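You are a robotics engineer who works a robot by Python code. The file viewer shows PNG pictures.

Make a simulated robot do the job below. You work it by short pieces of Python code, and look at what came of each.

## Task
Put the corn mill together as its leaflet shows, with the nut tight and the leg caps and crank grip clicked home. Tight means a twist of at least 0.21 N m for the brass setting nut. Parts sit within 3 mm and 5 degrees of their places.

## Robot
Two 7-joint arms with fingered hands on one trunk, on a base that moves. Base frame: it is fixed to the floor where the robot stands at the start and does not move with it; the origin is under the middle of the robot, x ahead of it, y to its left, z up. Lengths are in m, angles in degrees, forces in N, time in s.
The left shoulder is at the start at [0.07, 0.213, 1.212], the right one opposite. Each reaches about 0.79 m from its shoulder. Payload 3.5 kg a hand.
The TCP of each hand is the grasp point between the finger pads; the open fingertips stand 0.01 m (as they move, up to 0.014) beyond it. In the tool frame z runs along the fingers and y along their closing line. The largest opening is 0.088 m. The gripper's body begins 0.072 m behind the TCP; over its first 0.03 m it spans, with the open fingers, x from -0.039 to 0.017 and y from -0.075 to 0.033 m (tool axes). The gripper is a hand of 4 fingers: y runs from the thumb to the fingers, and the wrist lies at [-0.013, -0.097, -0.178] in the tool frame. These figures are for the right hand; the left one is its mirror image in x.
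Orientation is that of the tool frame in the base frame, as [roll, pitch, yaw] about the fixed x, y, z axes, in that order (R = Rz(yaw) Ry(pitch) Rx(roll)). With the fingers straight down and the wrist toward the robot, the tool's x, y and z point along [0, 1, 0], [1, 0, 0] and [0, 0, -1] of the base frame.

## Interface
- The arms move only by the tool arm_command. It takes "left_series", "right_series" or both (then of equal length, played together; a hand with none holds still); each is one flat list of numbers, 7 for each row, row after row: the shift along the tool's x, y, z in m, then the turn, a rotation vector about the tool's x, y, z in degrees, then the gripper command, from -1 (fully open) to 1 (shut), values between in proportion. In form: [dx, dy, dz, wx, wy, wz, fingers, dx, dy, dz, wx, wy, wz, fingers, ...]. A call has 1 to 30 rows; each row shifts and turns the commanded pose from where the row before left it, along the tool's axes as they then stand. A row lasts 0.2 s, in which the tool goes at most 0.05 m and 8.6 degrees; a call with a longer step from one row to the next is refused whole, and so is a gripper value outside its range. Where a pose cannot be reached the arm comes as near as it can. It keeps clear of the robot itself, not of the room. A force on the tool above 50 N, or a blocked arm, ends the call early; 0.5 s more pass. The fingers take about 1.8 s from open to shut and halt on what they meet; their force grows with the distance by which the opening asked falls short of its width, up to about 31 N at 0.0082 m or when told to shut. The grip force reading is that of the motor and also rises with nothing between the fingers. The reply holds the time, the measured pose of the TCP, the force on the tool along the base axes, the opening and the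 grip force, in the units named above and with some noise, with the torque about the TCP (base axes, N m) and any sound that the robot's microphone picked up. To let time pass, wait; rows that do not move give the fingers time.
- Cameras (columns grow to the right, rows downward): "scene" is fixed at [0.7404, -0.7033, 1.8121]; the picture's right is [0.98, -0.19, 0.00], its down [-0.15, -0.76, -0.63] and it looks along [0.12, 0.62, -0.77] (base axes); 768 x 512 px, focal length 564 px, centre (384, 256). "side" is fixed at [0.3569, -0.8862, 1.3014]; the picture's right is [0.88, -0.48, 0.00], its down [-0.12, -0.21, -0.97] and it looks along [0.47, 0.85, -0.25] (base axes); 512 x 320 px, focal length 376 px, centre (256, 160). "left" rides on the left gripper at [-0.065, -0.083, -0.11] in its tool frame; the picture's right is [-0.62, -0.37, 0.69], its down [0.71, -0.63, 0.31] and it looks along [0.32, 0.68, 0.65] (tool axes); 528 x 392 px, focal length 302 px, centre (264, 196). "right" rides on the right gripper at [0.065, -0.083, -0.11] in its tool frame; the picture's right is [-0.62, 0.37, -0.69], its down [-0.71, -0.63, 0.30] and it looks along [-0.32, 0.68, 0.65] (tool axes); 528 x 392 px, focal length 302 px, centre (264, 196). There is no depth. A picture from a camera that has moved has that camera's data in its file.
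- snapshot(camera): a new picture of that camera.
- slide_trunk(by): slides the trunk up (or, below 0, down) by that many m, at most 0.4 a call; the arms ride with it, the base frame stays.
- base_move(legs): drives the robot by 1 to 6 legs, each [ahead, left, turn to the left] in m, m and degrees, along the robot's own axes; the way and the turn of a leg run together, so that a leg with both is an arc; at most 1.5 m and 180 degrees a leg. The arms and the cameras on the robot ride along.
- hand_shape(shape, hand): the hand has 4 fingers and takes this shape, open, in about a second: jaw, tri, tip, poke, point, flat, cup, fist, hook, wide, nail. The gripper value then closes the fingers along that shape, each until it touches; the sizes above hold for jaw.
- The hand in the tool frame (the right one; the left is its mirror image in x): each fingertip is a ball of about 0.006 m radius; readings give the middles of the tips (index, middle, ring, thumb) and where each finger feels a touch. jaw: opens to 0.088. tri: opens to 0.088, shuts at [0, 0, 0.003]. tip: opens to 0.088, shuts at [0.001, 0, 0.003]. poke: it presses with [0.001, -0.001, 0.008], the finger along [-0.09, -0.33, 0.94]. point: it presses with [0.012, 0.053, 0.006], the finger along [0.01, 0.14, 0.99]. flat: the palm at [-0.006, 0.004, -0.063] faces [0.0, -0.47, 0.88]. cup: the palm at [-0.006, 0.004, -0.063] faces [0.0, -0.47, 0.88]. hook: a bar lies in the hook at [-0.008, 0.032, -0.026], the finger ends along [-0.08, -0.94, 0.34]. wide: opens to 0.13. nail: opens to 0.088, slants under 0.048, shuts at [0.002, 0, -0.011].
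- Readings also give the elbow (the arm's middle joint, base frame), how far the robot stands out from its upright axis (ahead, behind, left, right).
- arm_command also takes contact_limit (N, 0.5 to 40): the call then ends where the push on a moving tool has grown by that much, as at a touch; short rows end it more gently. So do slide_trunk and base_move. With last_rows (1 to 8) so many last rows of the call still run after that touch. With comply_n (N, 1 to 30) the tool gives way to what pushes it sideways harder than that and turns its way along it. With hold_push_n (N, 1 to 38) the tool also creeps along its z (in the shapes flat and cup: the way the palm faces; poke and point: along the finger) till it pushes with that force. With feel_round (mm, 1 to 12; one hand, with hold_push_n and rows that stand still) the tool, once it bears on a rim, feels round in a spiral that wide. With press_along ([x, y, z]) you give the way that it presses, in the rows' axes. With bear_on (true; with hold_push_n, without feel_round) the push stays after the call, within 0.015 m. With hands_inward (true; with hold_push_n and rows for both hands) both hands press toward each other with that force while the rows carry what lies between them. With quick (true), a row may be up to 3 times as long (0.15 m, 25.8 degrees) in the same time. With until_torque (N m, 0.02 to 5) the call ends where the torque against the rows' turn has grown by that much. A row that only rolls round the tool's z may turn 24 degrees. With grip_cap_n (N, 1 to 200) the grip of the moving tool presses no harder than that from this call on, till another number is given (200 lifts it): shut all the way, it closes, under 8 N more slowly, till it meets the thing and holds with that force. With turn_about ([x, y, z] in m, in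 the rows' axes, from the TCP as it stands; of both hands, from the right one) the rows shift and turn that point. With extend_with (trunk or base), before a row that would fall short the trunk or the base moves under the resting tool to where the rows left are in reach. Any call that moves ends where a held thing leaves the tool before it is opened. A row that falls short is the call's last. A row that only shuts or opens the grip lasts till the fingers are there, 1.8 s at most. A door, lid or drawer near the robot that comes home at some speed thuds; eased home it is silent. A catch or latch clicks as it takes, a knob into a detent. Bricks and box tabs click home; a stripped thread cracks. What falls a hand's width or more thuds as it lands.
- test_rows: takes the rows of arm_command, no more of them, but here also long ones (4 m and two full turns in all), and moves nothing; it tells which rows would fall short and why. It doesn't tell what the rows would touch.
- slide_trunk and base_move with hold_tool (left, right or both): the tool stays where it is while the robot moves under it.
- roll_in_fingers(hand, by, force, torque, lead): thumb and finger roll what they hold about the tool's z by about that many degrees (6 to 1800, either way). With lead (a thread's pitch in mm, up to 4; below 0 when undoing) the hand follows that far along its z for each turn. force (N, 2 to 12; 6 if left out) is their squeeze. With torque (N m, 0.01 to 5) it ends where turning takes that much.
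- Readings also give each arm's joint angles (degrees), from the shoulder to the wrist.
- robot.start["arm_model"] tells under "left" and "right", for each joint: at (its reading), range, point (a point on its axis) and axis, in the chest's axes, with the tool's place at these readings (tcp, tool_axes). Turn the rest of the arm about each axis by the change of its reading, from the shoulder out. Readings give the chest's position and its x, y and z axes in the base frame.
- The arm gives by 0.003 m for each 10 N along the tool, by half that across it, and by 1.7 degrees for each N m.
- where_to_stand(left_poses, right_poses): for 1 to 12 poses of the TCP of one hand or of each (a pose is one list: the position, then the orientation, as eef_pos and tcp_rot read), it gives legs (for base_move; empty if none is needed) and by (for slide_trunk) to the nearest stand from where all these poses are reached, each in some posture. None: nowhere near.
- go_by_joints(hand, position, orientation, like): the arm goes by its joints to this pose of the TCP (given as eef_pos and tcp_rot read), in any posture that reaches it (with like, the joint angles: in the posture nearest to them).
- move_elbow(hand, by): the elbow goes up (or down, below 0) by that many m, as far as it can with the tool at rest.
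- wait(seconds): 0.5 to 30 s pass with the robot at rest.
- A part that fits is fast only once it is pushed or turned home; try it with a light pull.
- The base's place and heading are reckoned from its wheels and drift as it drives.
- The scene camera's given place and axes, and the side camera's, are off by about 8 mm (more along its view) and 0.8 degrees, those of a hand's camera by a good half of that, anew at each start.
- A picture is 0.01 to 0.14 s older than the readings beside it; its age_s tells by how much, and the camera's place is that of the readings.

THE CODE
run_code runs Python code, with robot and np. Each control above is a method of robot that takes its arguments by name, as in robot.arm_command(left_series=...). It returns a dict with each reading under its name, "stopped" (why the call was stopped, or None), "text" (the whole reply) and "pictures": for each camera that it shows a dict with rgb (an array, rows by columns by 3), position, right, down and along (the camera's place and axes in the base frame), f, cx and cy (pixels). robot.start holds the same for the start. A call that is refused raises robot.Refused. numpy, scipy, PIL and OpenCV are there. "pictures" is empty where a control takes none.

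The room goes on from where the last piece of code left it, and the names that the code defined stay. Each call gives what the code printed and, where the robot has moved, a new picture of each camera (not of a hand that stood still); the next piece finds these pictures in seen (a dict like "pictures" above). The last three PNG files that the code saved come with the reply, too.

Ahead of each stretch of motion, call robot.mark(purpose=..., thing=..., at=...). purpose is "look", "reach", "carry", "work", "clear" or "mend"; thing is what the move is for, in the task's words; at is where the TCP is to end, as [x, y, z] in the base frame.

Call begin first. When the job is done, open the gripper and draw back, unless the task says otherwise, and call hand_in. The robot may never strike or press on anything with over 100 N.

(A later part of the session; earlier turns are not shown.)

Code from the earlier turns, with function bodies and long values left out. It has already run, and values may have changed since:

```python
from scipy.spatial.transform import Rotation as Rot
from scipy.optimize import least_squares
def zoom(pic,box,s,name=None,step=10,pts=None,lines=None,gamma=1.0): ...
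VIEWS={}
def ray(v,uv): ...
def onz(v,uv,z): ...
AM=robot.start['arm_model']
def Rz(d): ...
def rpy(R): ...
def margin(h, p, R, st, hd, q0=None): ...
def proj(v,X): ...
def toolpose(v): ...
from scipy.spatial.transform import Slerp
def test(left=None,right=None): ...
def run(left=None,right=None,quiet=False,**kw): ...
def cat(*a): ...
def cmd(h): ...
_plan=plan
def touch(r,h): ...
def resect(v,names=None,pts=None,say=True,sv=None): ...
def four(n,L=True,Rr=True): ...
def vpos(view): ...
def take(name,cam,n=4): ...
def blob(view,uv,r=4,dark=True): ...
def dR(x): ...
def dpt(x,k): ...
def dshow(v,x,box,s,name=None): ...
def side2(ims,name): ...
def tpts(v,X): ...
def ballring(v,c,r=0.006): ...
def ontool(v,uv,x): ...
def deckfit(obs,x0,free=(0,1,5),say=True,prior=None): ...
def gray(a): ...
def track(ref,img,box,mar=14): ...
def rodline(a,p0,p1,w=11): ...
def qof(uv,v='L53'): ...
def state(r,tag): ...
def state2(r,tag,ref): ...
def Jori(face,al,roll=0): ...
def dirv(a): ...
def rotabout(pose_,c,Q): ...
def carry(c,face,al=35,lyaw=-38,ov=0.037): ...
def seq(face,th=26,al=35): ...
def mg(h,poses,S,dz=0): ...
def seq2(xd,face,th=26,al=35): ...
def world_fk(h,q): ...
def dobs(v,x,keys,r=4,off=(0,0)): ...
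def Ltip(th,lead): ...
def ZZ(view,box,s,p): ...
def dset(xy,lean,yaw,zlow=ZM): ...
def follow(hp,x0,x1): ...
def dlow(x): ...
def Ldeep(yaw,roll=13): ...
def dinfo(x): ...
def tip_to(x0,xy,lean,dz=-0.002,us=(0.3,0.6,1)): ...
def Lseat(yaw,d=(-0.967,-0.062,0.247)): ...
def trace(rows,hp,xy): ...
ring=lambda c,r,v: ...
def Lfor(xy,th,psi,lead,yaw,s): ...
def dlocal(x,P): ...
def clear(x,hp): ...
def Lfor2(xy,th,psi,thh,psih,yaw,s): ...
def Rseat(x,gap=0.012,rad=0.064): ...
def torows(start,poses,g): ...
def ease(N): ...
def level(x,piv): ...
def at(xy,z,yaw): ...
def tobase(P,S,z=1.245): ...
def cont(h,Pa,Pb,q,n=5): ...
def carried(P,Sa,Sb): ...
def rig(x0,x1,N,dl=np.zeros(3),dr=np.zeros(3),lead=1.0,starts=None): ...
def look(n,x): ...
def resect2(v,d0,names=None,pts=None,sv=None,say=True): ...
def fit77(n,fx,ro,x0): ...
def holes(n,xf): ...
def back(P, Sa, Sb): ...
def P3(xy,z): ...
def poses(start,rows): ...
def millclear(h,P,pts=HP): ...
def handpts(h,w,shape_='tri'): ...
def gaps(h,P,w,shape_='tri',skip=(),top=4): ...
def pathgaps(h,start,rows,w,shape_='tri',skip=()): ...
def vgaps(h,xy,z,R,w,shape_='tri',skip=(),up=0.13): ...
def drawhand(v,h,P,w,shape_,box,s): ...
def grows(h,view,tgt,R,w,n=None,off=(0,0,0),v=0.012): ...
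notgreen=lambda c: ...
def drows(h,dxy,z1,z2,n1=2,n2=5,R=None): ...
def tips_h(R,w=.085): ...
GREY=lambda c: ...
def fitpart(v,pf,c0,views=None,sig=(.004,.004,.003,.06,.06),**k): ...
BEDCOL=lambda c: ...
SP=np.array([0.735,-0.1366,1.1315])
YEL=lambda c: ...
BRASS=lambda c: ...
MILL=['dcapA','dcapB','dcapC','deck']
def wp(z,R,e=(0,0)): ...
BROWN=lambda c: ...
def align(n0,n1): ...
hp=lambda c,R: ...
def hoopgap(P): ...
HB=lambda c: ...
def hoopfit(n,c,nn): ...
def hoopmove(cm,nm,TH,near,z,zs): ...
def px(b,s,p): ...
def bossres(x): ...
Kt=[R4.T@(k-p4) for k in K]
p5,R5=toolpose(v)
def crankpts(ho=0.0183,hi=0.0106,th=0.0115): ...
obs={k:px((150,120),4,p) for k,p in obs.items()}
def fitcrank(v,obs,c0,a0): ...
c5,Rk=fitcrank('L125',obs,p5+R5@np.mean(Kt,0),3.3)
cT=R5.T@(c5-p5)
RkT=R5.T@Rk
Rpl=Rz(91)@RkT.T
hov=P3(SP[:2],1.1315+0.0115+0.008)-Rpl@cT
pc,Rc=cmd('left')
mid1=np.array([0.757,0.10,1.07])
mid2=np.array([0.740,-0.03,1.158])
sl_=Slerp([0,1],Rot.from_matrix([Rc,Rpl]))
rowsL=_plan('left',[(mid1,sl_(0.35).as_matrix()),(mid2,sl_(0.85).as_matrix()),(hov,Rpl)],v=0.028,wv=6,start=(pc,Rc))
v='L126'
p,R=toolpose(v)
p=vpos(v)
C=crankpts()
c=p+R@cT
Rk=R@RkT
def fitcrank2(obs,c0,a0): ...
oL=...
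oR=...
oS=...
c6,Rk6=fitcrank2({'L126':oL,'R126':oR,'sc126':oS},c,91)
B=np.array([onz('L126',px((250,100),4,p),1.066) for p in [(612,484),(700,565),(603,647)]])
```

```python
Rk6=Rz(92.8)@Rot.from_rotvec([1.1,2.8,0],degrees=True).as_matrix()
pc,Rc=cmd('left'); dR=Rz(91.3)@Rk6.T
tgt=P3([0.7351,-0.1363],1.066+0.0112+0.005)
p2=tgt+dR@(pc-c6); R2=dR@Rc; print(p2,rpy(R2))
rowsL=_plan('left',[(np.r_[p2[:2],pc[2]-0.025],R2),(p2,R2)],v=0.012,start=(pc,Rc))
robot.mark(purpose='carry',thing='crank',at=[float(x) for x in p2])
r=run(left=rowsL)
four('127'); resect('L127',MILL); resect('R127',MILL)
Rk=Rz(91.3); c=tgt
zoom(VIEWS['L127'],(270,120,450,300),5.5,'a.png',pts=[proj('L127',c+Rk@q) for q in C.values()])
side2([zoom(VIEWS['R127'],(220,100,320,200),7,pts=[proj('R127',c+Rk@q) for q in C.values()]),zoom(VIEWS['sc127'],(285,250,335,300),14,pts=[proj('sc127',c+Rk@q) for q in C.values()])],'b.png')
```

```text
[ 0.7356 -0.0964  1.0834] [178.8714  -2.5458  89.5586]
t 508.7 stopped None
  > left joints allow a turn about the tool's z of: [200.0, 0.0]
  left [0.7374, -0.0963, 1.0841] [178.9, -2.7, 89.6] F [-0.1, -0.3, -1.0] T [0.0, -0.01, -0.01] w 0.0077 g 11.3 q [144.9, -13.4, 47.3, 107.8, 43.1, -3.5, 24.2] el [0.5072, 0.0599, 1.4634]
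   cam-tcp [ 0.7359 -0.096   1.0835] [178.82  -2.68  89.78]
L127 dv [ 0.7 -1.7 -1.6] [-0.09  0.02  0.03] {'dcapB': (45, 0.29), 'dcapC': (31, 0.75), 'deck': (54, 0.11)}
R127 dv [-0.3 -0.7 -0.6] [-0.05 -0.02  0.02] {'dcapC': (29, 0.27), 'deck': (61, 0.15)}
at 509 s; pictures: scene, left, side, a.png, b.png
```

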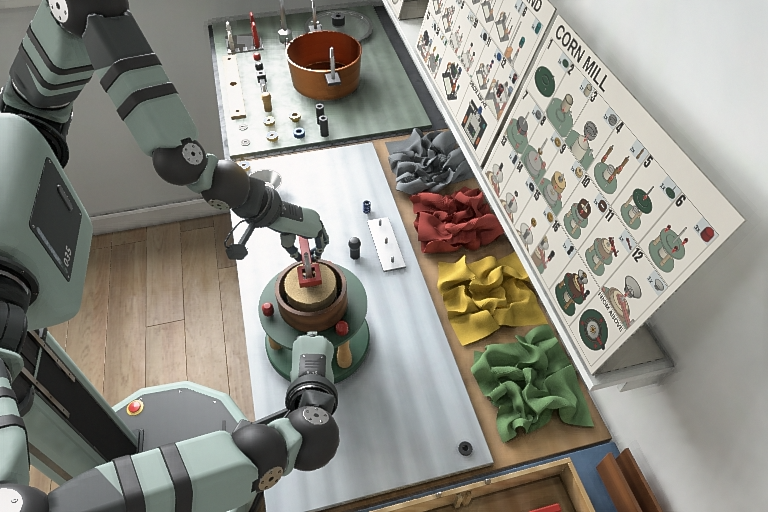

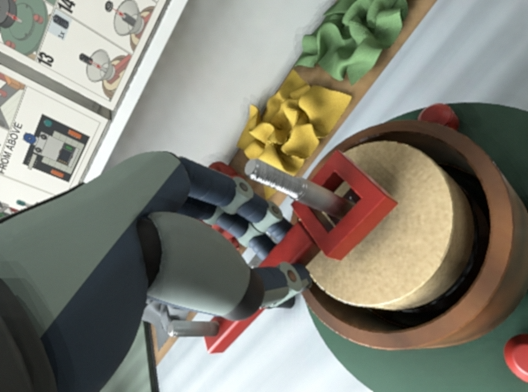

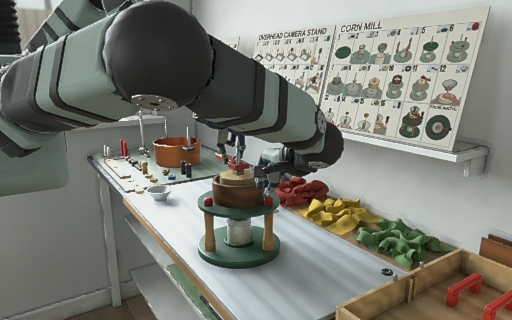

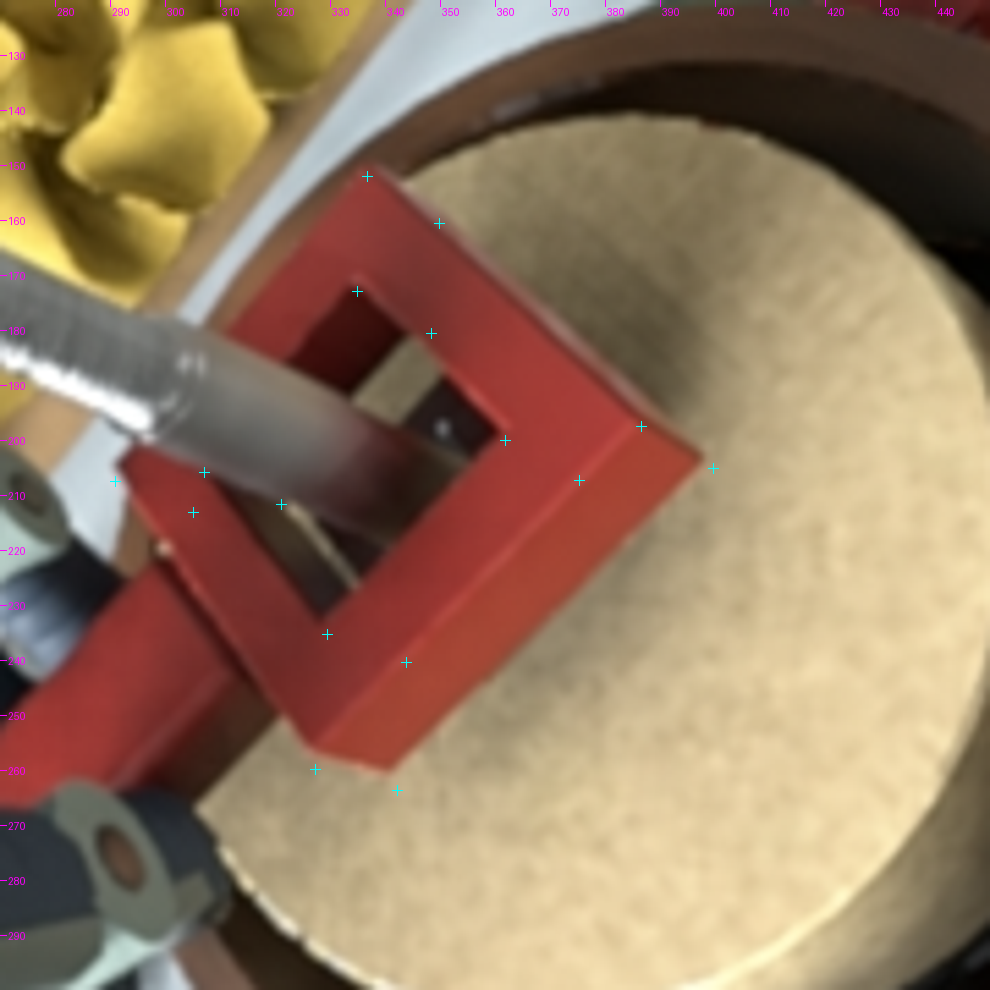

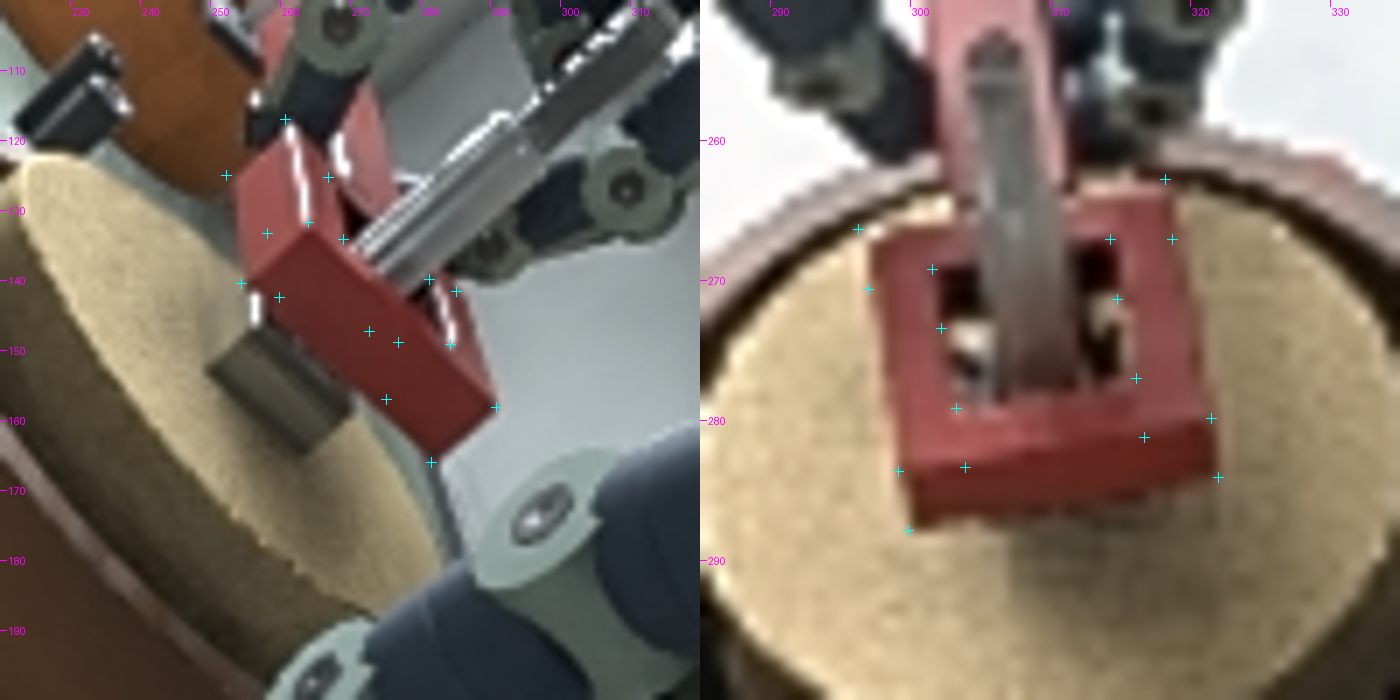

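```python
oL={k:px((270,120),5.5,p) for k,p in dict(o0=(368,160),o1=(640,420),o2=(311,748),o3=(115,465),O1=(706,459),O2=(390,773),i0=(358,283),i1=(505,432),i2=(322,622),i3=(202,463)).items()}
oR={k:px((220,100),7,p) for k,p in dict(o1=(310,226),O1=(243,284),o0=(499,402),O0=(436,461),o2=(289,121),O2=(233,175)).items()}
oS={k:px((285,250),14,(p[0]-700,p[1])) for k,p in dict(o2=(866,238),o3=(1172,188),o1=(905,472),o0=(1213,420),O1=(913,531),O0=(1219,474)).items()}
c7,Rk7=fitcrank2({'L127':oL,'R127':oR,'sc127':oS},c,91)
# boss in R127
for p,z in [((206,371),1.0559),((306,457),1.0559),((256,325),1.066),((352,413),1.066)]:
    uv=px((220,100),7,p); t,d=ray('R127',uv); print(t+d*(-0.146-t[1])/d[1])
print(vpos('L127'),cmd('left')[0])
```

```text
crank [ 0.7357 -0.1369  1.0826 90.3563 -0.6528  0.0305] [ 0.4  1.3  0.4 -0.3 -0.2  2.6 -0.6  0.9  1.4  0.6 -0.1  1.7 -0.2 -1.4 -0.5 -0.1  0.8  0.4  0.1 -1.5  0.6 -0.7  1.4  0.   1.1  1.9  1.1  0.7  0.7  0.9  0.3
  1.2  0.1 -1.3  0.2 -1.1 -0.6  0.1  0.4  0.3 -0.2 -0.2  0.7  0.8]
[ 0.7259 -0.146   1.0562]
[ 0.7448 -0.146   1.0568]
[ 0.7258 -0.146   1.0656]
[ 0.7444 -0.146   1.0659]
[ 0.7366 -0.0977  1.0818] [ 0.7352 -0.0964  1.0829]
at 509 s; pictures: scene, side
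```

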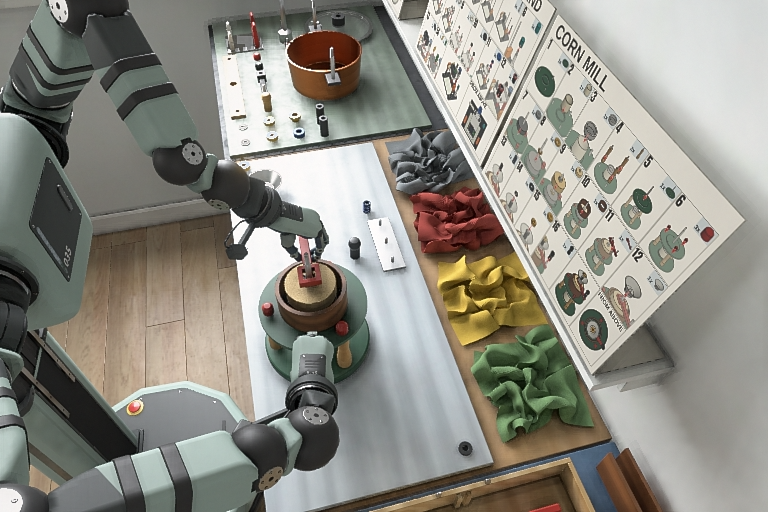

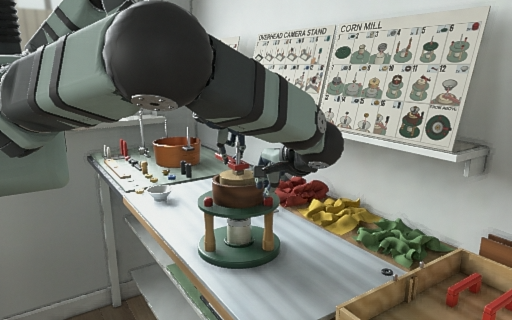

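```python
rows=drows('left',(-0.0005,0.0006),0.003,0.0165,n1=2,n2=5,R=Rz(0.5))
robot.mark(purpose='carry',thing='crank',at=[0.735,-0.096,1.0665])
r=run(left=rows,contact_limit=3)
four('128'); resect('L128',MILL); resect('R128',MILL)
c=P3([0.7352,-0.1363],1.056+0.0112); Rk=Rz(91)
zoom(VIEWS['L128'],(270,120,450,300),5.5,'a.png',pts=[proj('L128',c+Rk@q) for q in C.values()])
side2([zoom(VIEWS['R128'],(220,100,320,200),7,pts=[proj('R128',c+Rk@q) for q in C.values()]),zoom(VIEWS['sc128'],(285,250,335,300),14,pts=[proj('sc128',c+Rk@q) for q in C.values()])],'b.png')
```

```text
t 510.9 stopped stopped in row 7 (left hand): the force on the tool changed by as much as was asked; the commanded pose now lies on the row's line, as far along as the tool got
  > left joints allow a turn about the tool's z of: [200.0, 0.0]
  > stopped in row 7 (left hand): the force on the tool changed by as much as was asked; the commanded pose now lies on the row's line, as far along as the tool got
  left [0.7346, -0.0962, 1.0697] [178.8, -2.7, 90.2] F [0.2, 1.1, 0.1] T [-0.03, -0.01, 0.0] w 0.0078 g 10.7 q [143.1, -14.5, 46.6, 108.2, 43.1, -1.7, 25.7] el [0.5135, 0.0544, 1.4594]
   cam-tcp [ 0.7352 -0.0954  1.0693] [178.9   -2.63  90.25]
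L128 dv [-0.  -0.7 -0.7] [-0.05  0.04  0.04] {'dcapB': (28, 0.17), 'dcapC': (22, 0.4), 'deck': (48, 0.09)}
R128 dv [-0.3 -0.7 -0.6] [-0.05 -0.02  0.03] {'dcapC': (29, 0.31), 'deck': (63, 0.14)}
at 511 s; pictures: scene, left, side, a.png, b.png
```

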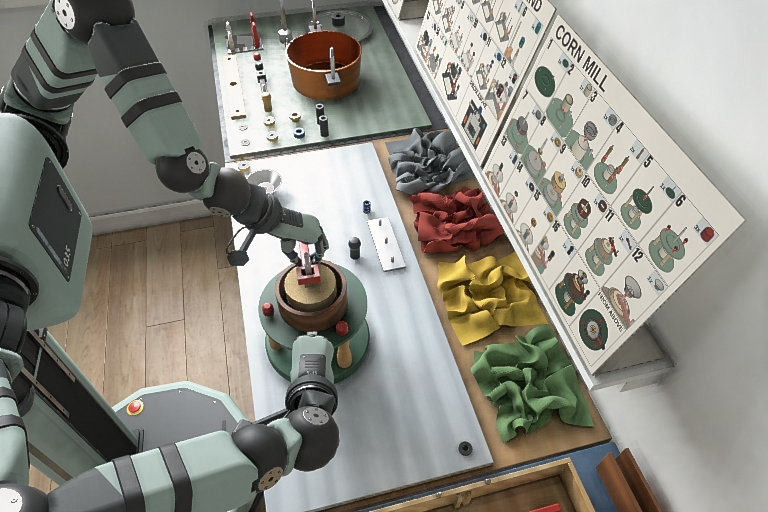

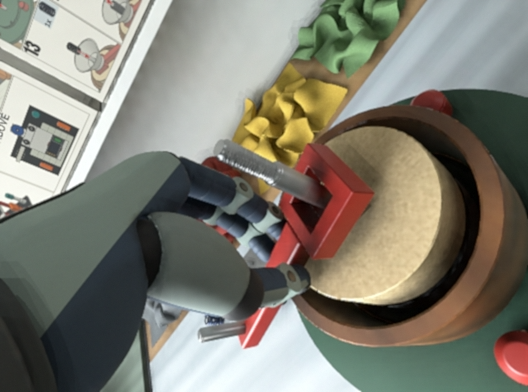

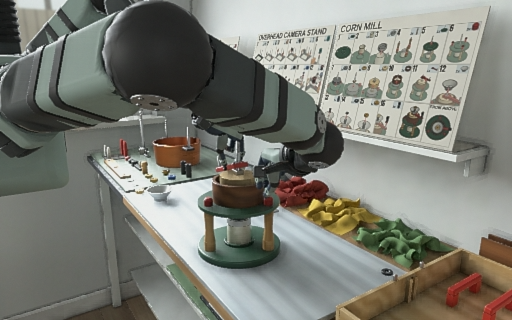

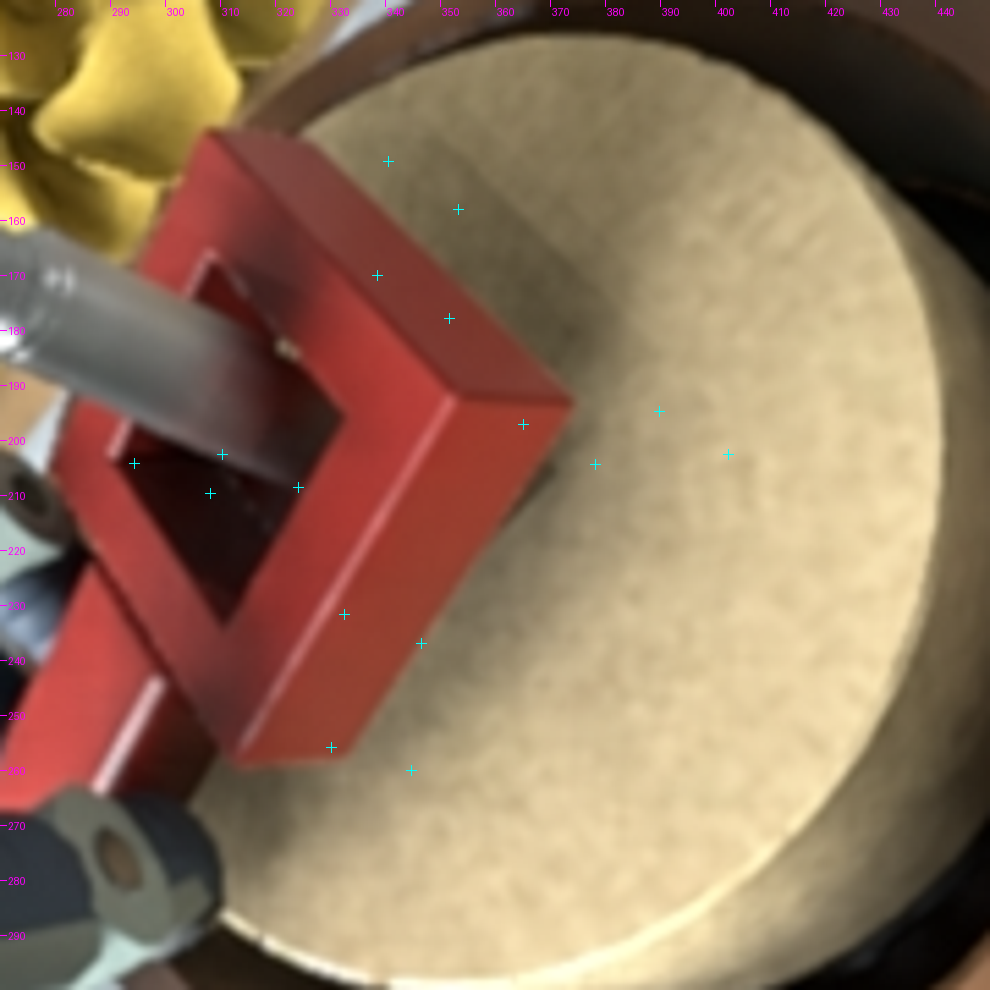

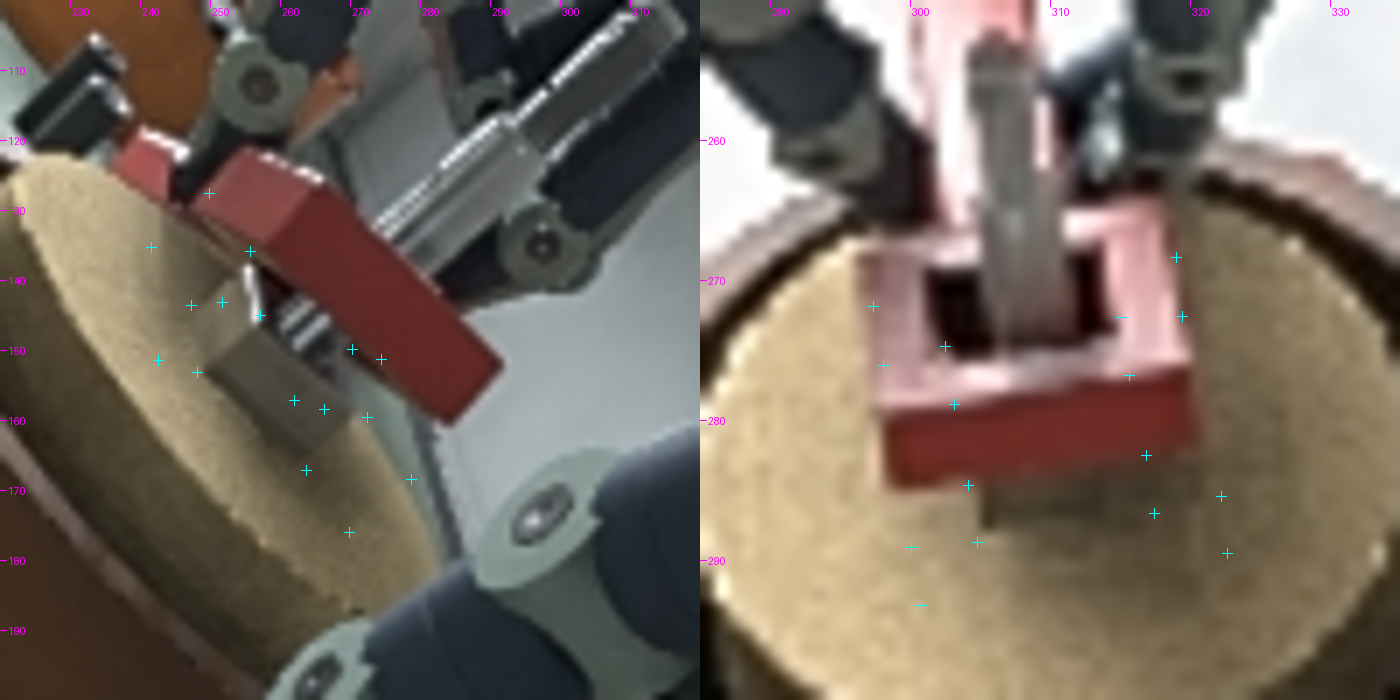

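```python
oL={k:px((270,120),5.5,p) for k,p in dict(o0=(206,129),o1=(457,398),o2=(238,766),o3=(48,467),O0=(303,137),O1=(576,404),O2=(346,755),i0=(211,260),i1=(347,415),i2=(226,628),i3=(116,460)).items()}
oR={k:px((220,100),7,p) for k,p in dict(o1=(325,183),O1=(268,248),o0=(504,365),O0=(448,427),o2=(246,146),O2=(191,205)).items()}
oS={k:px((285,250),14,(p[0]-700,p[1])) for k,p in dict(o2=(858,240),o3=(1164,195),o1=(882,410),o0=(1194,364),O1=(890,493),O0=(1199,442)).items()}
c8,Rk8=fitcrank2({'L128':oL,'R128':oR,'sc128':oS},c,91)
for k in ['I0','I1','I2','I3','O2','O3']: print(k,c8+Rk8@crankpts(0.0183,0.0106,0.0112)[k])
p8,R8=toolpose('L128'); p8=vpos('L128'); print(R8.T@(c8-p8),R8.T@Rk8); touch(r,'left')
print('pinch in crank',Rk8.T@(p8+R8@[0,0,0.003]-c8))
for s_ in (0.043,0.05,0.061): print(s_,c8+Rk8@[s_,0,-0.0112])
zoom(VIEWS['sd128'],(205,125,265,195),13,'a.png')
print(r['text'])
```

```text
crank [ 0.7351 -0.1312  1.0809 90.5089 -0.6859 18.5961] [-0.5 -0.4  1.2  0.1 -0.4  0.4  0.9  1.2  2.1  2.1 -0.1  0.  -0.3  0.9  0.2 -1.   0.6  1.1  1.5 -0.2 -0.2 -0.6  1.1 -1.   0.7 -0.1  2.5 -0.2  2.6  0.2  0.5
  0.2  1.4  0.7  1.  -0.   0.6 -0.8  0.7 -0.5  1.  -1.3  1.5 -1.1  1.8 -1.3]
I0 [ 0.7459 -0.1447  1.0738]
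I1 [ 0.7247 -0.1449  1.0735]
I2 [ 0.7246 -0.1248  1.0668]
I3 [ 0.7458 -0.1246  1.067 ]
O2 [ 0.7168 -0.1176  1.0642]
O3 [ 0.7534 -0.1172  1.0647]
[-0.0344  0.     -0.0139] [[ 0.9322 -0.007   0.3619]
 [-0.0093 -0.9999  0.0047]
 [ 0.3619 -0.0078 -0.9322]]
[[-0.0065, 0.0104, 0.0034], [0.0074, 0.0106, 0.0037], [0.0211, -0.0039, -0.0551], [-0.0005, -0.013, 0.0026]] ['left_touch: [[-0.0068, 0.0076, 0.0041], [0.0073, 0.0063, 0.0046], -, [-0.0011, -0.009, 0.0027]]']
pinch in crank [ 0.0382 -0.0004 -0.0033]
0.043 [ 0.735  -0.094   1.0566]
0.05 [ 0.7349 -0.0874  1.0543]
0.061 [ 0.7348 -0.077   1.0508]
t: 510.9
left_eef_pos: [0.7346, -0.0962, 1.0697]
left_tcp_rot: [178.8, -2.7, 90.2]
left_wrist_force: [0.2, 1.1, 0.1]
left_wrist_torque: [-0.03, -0.01, 0.0]
left_width: 0.0078
left_finger_force: 10.7
left_shape: tri
left_fingertips: [[-0.0065, 0.0104, 0.0034], [0.0074, 0.0106, 0.0037], [0.0211, -0.0039, -0.0551], [-0.0005, -0.013, 0.0026]]
left_touch: [[-0.0068, 0.0076, 0.0041], [0.0073, 0.0063, 0.0046], -, [-0.0011, -0.009, 0.0027]]
left_joint angles: [143.1, -14.5, 46.6, 108.2, 43.1, -1.7, 25.7]
left_elbow: [0.5135, 0.0544, 1.4594]
right_eef_pos: [0.7136, -0.2918, 1.0703]
right_tcp_rot: [154.9, -4.6, 170.0]
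right_wrist_force: [0.5, 0.4, 0.1]
right_wrist_torque: [0.01, 0.04, 0.0]
right_width: 0.0124
right_finger_force: 0.1
right_shape: tri
right_fingertips: [[0.0074, 0.0116, 0.0031], [-0.0069, 0.0129, 0.0042], [-0.0211, -0.0059, -0.0471], [-0.0008, -0.0113, 0.0019]]
right_joint angles: [128.8, 65.6, 32.3, 101.3, 7.5, -50.6, -103.4]
right_elbow: [0.4475, -0.5422, 1.3101]
left joints allow a turn about the tool's z of: [200.0, 0.0]
trunk travel left (down, up): [-0.808, 0.032]
robot x, y, heading: [0.2569, -0.0657, 0.2]
stands out: [0.521, 0.265, 0.275, 0.55]
chest position: [0.2612, -0.0674, 1.2444]
chest axes: [[1.0, -0.0007, -0.0029], [0.0007, 1.0, 0.0019], [0.0029, -0.0019, 1.0]]
stopped in row 7 (left hand): the force on the tool changed by as much as was asked; the commanded pose now lies on the row's line, as far along as the tool got
at 511 s; pictures: a.png
```

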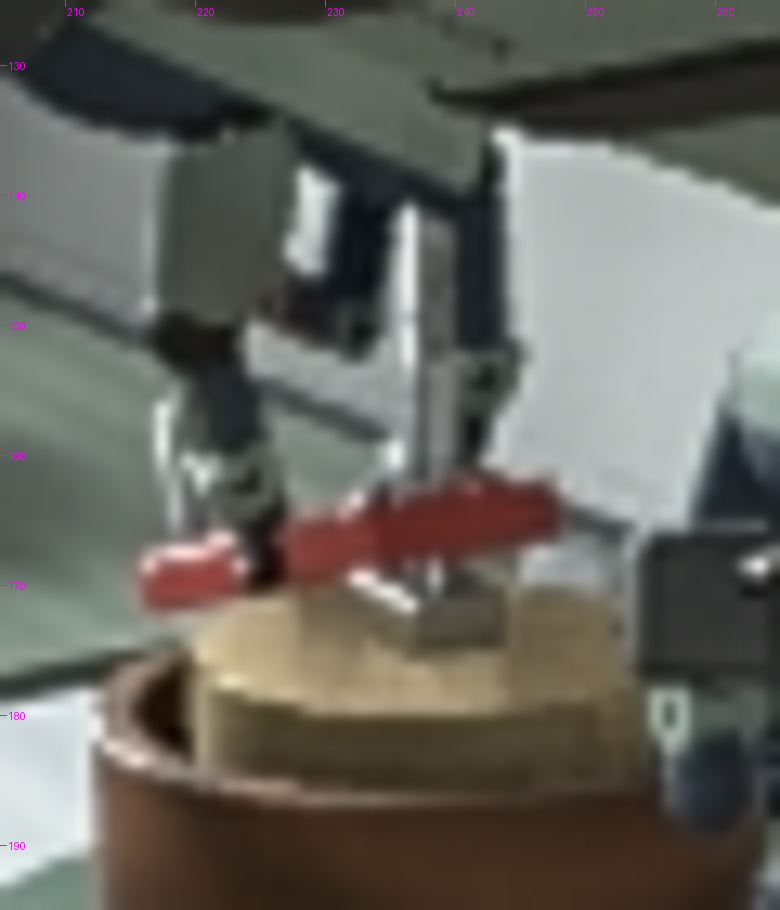

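```python
take('R129','right',8); resect('R129',MILL)
C2=crankpts(0.0183,0.0106,0.0112)
def seg(v,a,b,n=25): return np.array([proj(v,a+(b-a)*t) for t in np.linspace(0,1,n)])
def bosslines(v,c=(0.7352,-0.1363),a=0.7,hw=0.0095,zt=1.066):
    K=[P3(np.array(c)+hw*np.sqrt(2)*dirv(a+k)[:2],zt) for k in (135,225,315,45)]
    return [seg(v,K[i],K[(i+1)%4]) for i in range(4)]
def eyelines(v,c,Rk,ks='I'):
    return [seg(v,c+Rk@C2[k+str(i)],c+Rk@C2[k+str((i+1)%4)]) for i in range(4) for k in ks]
side2([zoom(VIEWS['R129'],(240,120,290,170),14,gamma=0.7),zoom(VIEWS['R129'],(240,120,290,170),14,gamma=0.7,lines=bosslines('R129')+eyelines('R129',c8,Rk8))],'a.png')
side2([zoom(VIEWS['L126'],(375,210,435,270),12),zoom(VIEWS['L126'],(375,210,435,270),12,lines=bosslines('L126'))],'b.png')
side2([zoom(VIEWS['L128'],(280,160,350,240),10,gamma=0.45),zoom(VIEWS['L128'],(280,160,350,240),10,gamma=0.45,lines=bosslines('L128')+eyelines('L128',c8,Rk8,'Ii'))],'c.png')
```

```text
R129 dv [-0.4 -0.7 -0.5] [-0.05 -0.02  0.03] {'dcapC': (29, 0.29), 'deck': (63, 0.15)}
at 511 s; pictures: a.png, b.png, c.png
```

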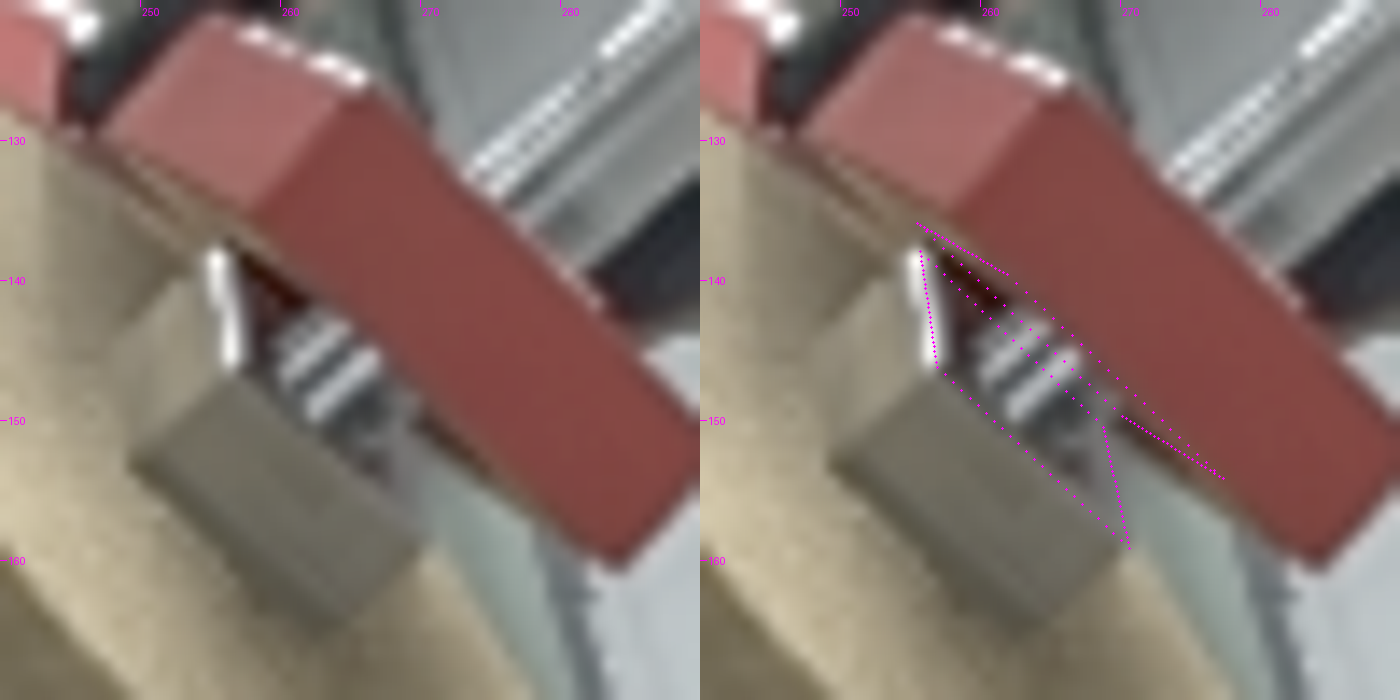

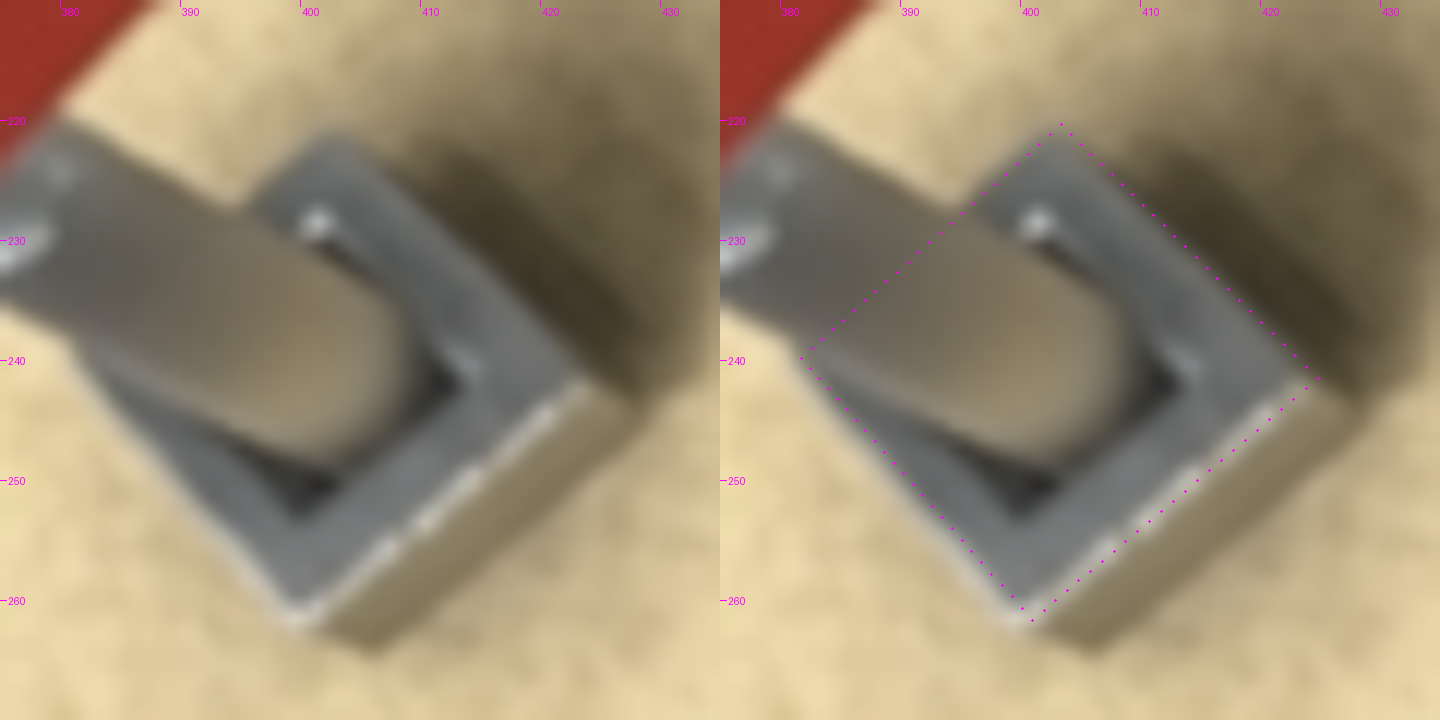

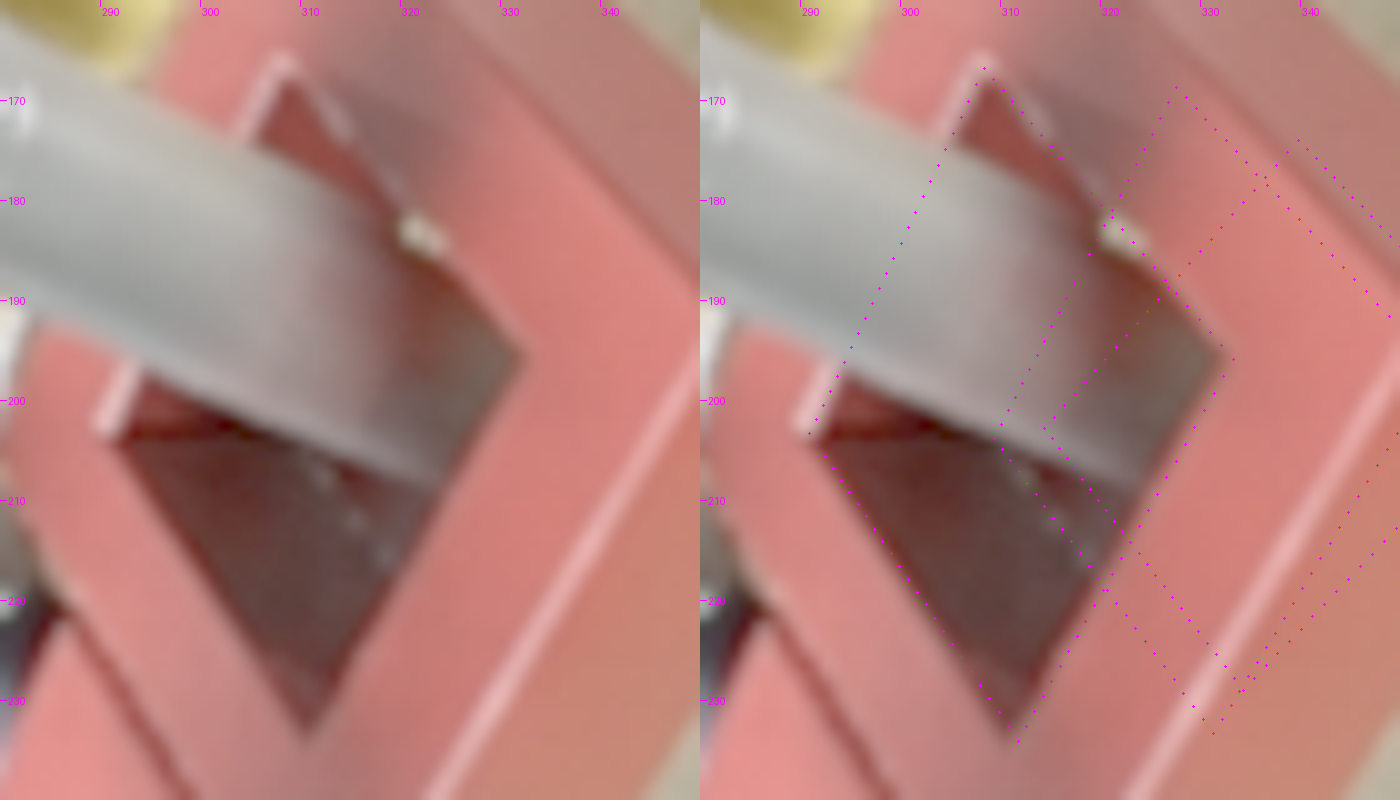

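```python
pc,Rc=cmd('left'); off=p8-pc; print(off)
piv=c8+Rk8@[0.0106,0,-0.0112]; print(piv)
ax=Rk8[:,1]
def about(P,piv,ang,sh,ax):
    dR=Rot.from_rotvec(np.array(ax)*ang,degrees=True).as_matrix(); return piv+dR@(P[0]-piv)+sh, dR@P[1]
for ang in (-6,-9,-12,-15):
    P=about((p8,Rc),piv,ang,np.array([0,0.0005,-0.004]),ax); print(ang,P[0],rpy(P[1]),gaps('left',P,0.012),margin('left',P[0],P[1],(0.0,0,0),0) if 0 else '')
S=handpts('left',0.012,'tri'); print(S[S[:,0]-S[:,3]<-0.012][::6])
P1=about((pc,Rc),piv-off,-10,np.array([0,0.0004,0.0003]),ax); P2=(P1[0]+[0,0,-0.0033],P1[1])
rows=cat(_plan('left',[P1],start=(pc,Rc),n=4),_plan('left',[P2],start=P1,n=2,ease=False)); test(rows)
```

```text
[ 0.0002 -0.0001 -0.0005]
[ 0.7352 -0.1247  1.0669]
-6 [ 0.7351 -0.096   1.0676] [178.9224  -8.5642  90.1192] [(2, 'run'), (9, 'spindle'), (13, 'hoop'), (18, 'runboss')] 
-9 [ 0.7351 -0.0963  1.0691] [178.9482 -11.5639  90.15  ] [(3, 'run'), (6, 'spindle'), (14, 'hoop'), (18, 'runboss')] 
-12 [ 0.7351 -0.0967  1.0705] [178.9726 -14.5636  90.1798] [(4, 'run'), (4, 'spindle'), (16, 'hoop'), (18, 'runboss')] 
-15 [ 0.7351 -0.0971  1.072 ] [178.9958 -17.5633  90.2087] [(1, 'spindle'), (5, 'run'), (17, 'hoop'), (18, 'runboss')] 
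[[-0.005   0.025  -0.062   0.009 ]
 [-0.002  -0.028  -0.075   0.013 ]
 [-0.005  -0.0288 -0.0963  0.0145]
 [ 0.013  -0.097  -0.178   0.04  ]]
TEST every row is in reach
left fingertips at the last pose, as now bent (base frame): [[0.746, -0.102, 1.066], [0.746, -0.089, 1.069], [0.73, -0.088, 1.13], [0.722, -0.096, 1.068]]
at 511 s; pictures: scene, side
```

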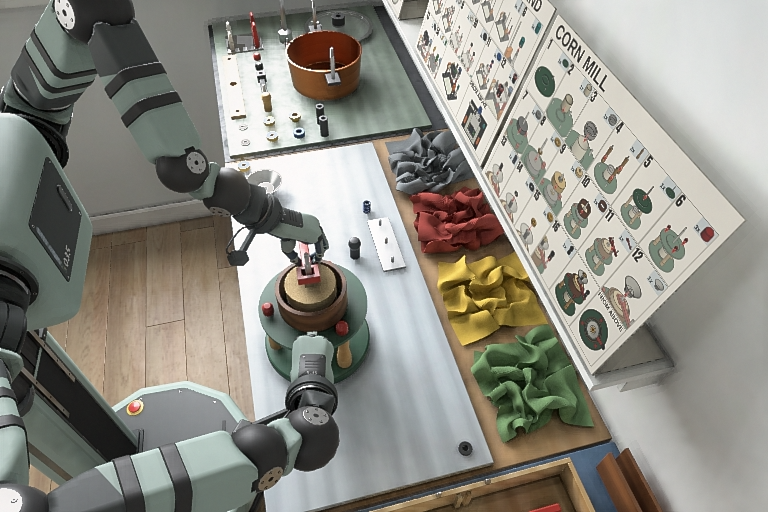

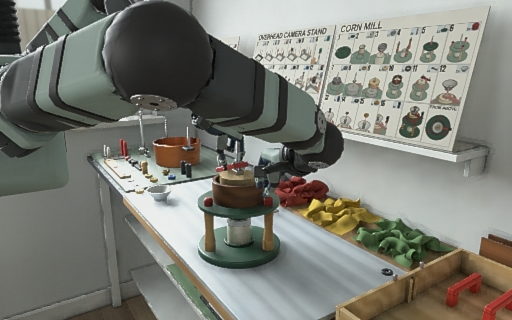

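```python
robot.mark(purpose='mend',thing='crank',at=[float(x) for x in P2[0]])
r=run(left=rows,contact_limit=4)
four('130'); resect('L130',MILL); resect('R130',MILL)
def predcr(v,v0,c0,Rk0):
    R0_=toolpose(v0)[1]; p0=vpos(v0); R=toolpose(v)[1]; p=vpos(v); return p+R@R0_.T@(c0-p0), R@R0_.T@Rk0
c,Rk=predcr('L130','L128',c8,Rk8); print(c,rpy(Rk),c+Rk@[0.0106,0,-0.0112])
def showcr(n,c,Rk):
    zoom(VIEWS['L'+n],(270,120,450,300),5.5,'a.png',pts=[proj('L'+n,c+Rk@q) for q in C2.values()])
    side2([zoom(VIEWS['R'+n],(220,100,320,200),7,pts=[proj('R'+n,c+Rk@q) for q in C2.values()]),zoom(VIEWS['sc'+n],(285,250,335,300),14,pts=[proj('sc'+n,c+Rk@q) for q in C2.values()])],'b.png')
showcr('130',c,Rk)
```

```text
t 512.9 stopped None
  > left joints allow a turn about the tool's z of: [170.0, 0.0]
  left [0.7352, -0.0954, 1.0736] [179.1, -12.5, 90.2] F [0.8, -0.8, -1.0] T [-0.05, 0.01, 0.0] w 0.0078 g 11.4 q [132.4, -13.7, 58.9, 99.2, 67.0, -2.3, 13.9] el [0.541, 0.055, 1.4239]
   cam-tcp [ 0.7353 -0.0957  1.0709] [179.21 -12.44  90.17]
L130 dv [-0.6 -0.4 -0.1] [-0.02  0.02 -0.02] {'dcapC': (67, 0.17), 'deck': (9, 1.15)}
R130 dv [-0.3 -0.5 -0.7] [-0.05 -0.01  0.02] {'dcapC': (29, 0.27), 'deck': (63, 0.13)}
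[ 0.7346 -0.1327  1.0769] [-0.431   8.7826 90.4203] [ 0.7347 -0.124   1.0642]
at 513 s; pictures: scene, left, side, a.png, b.png
```

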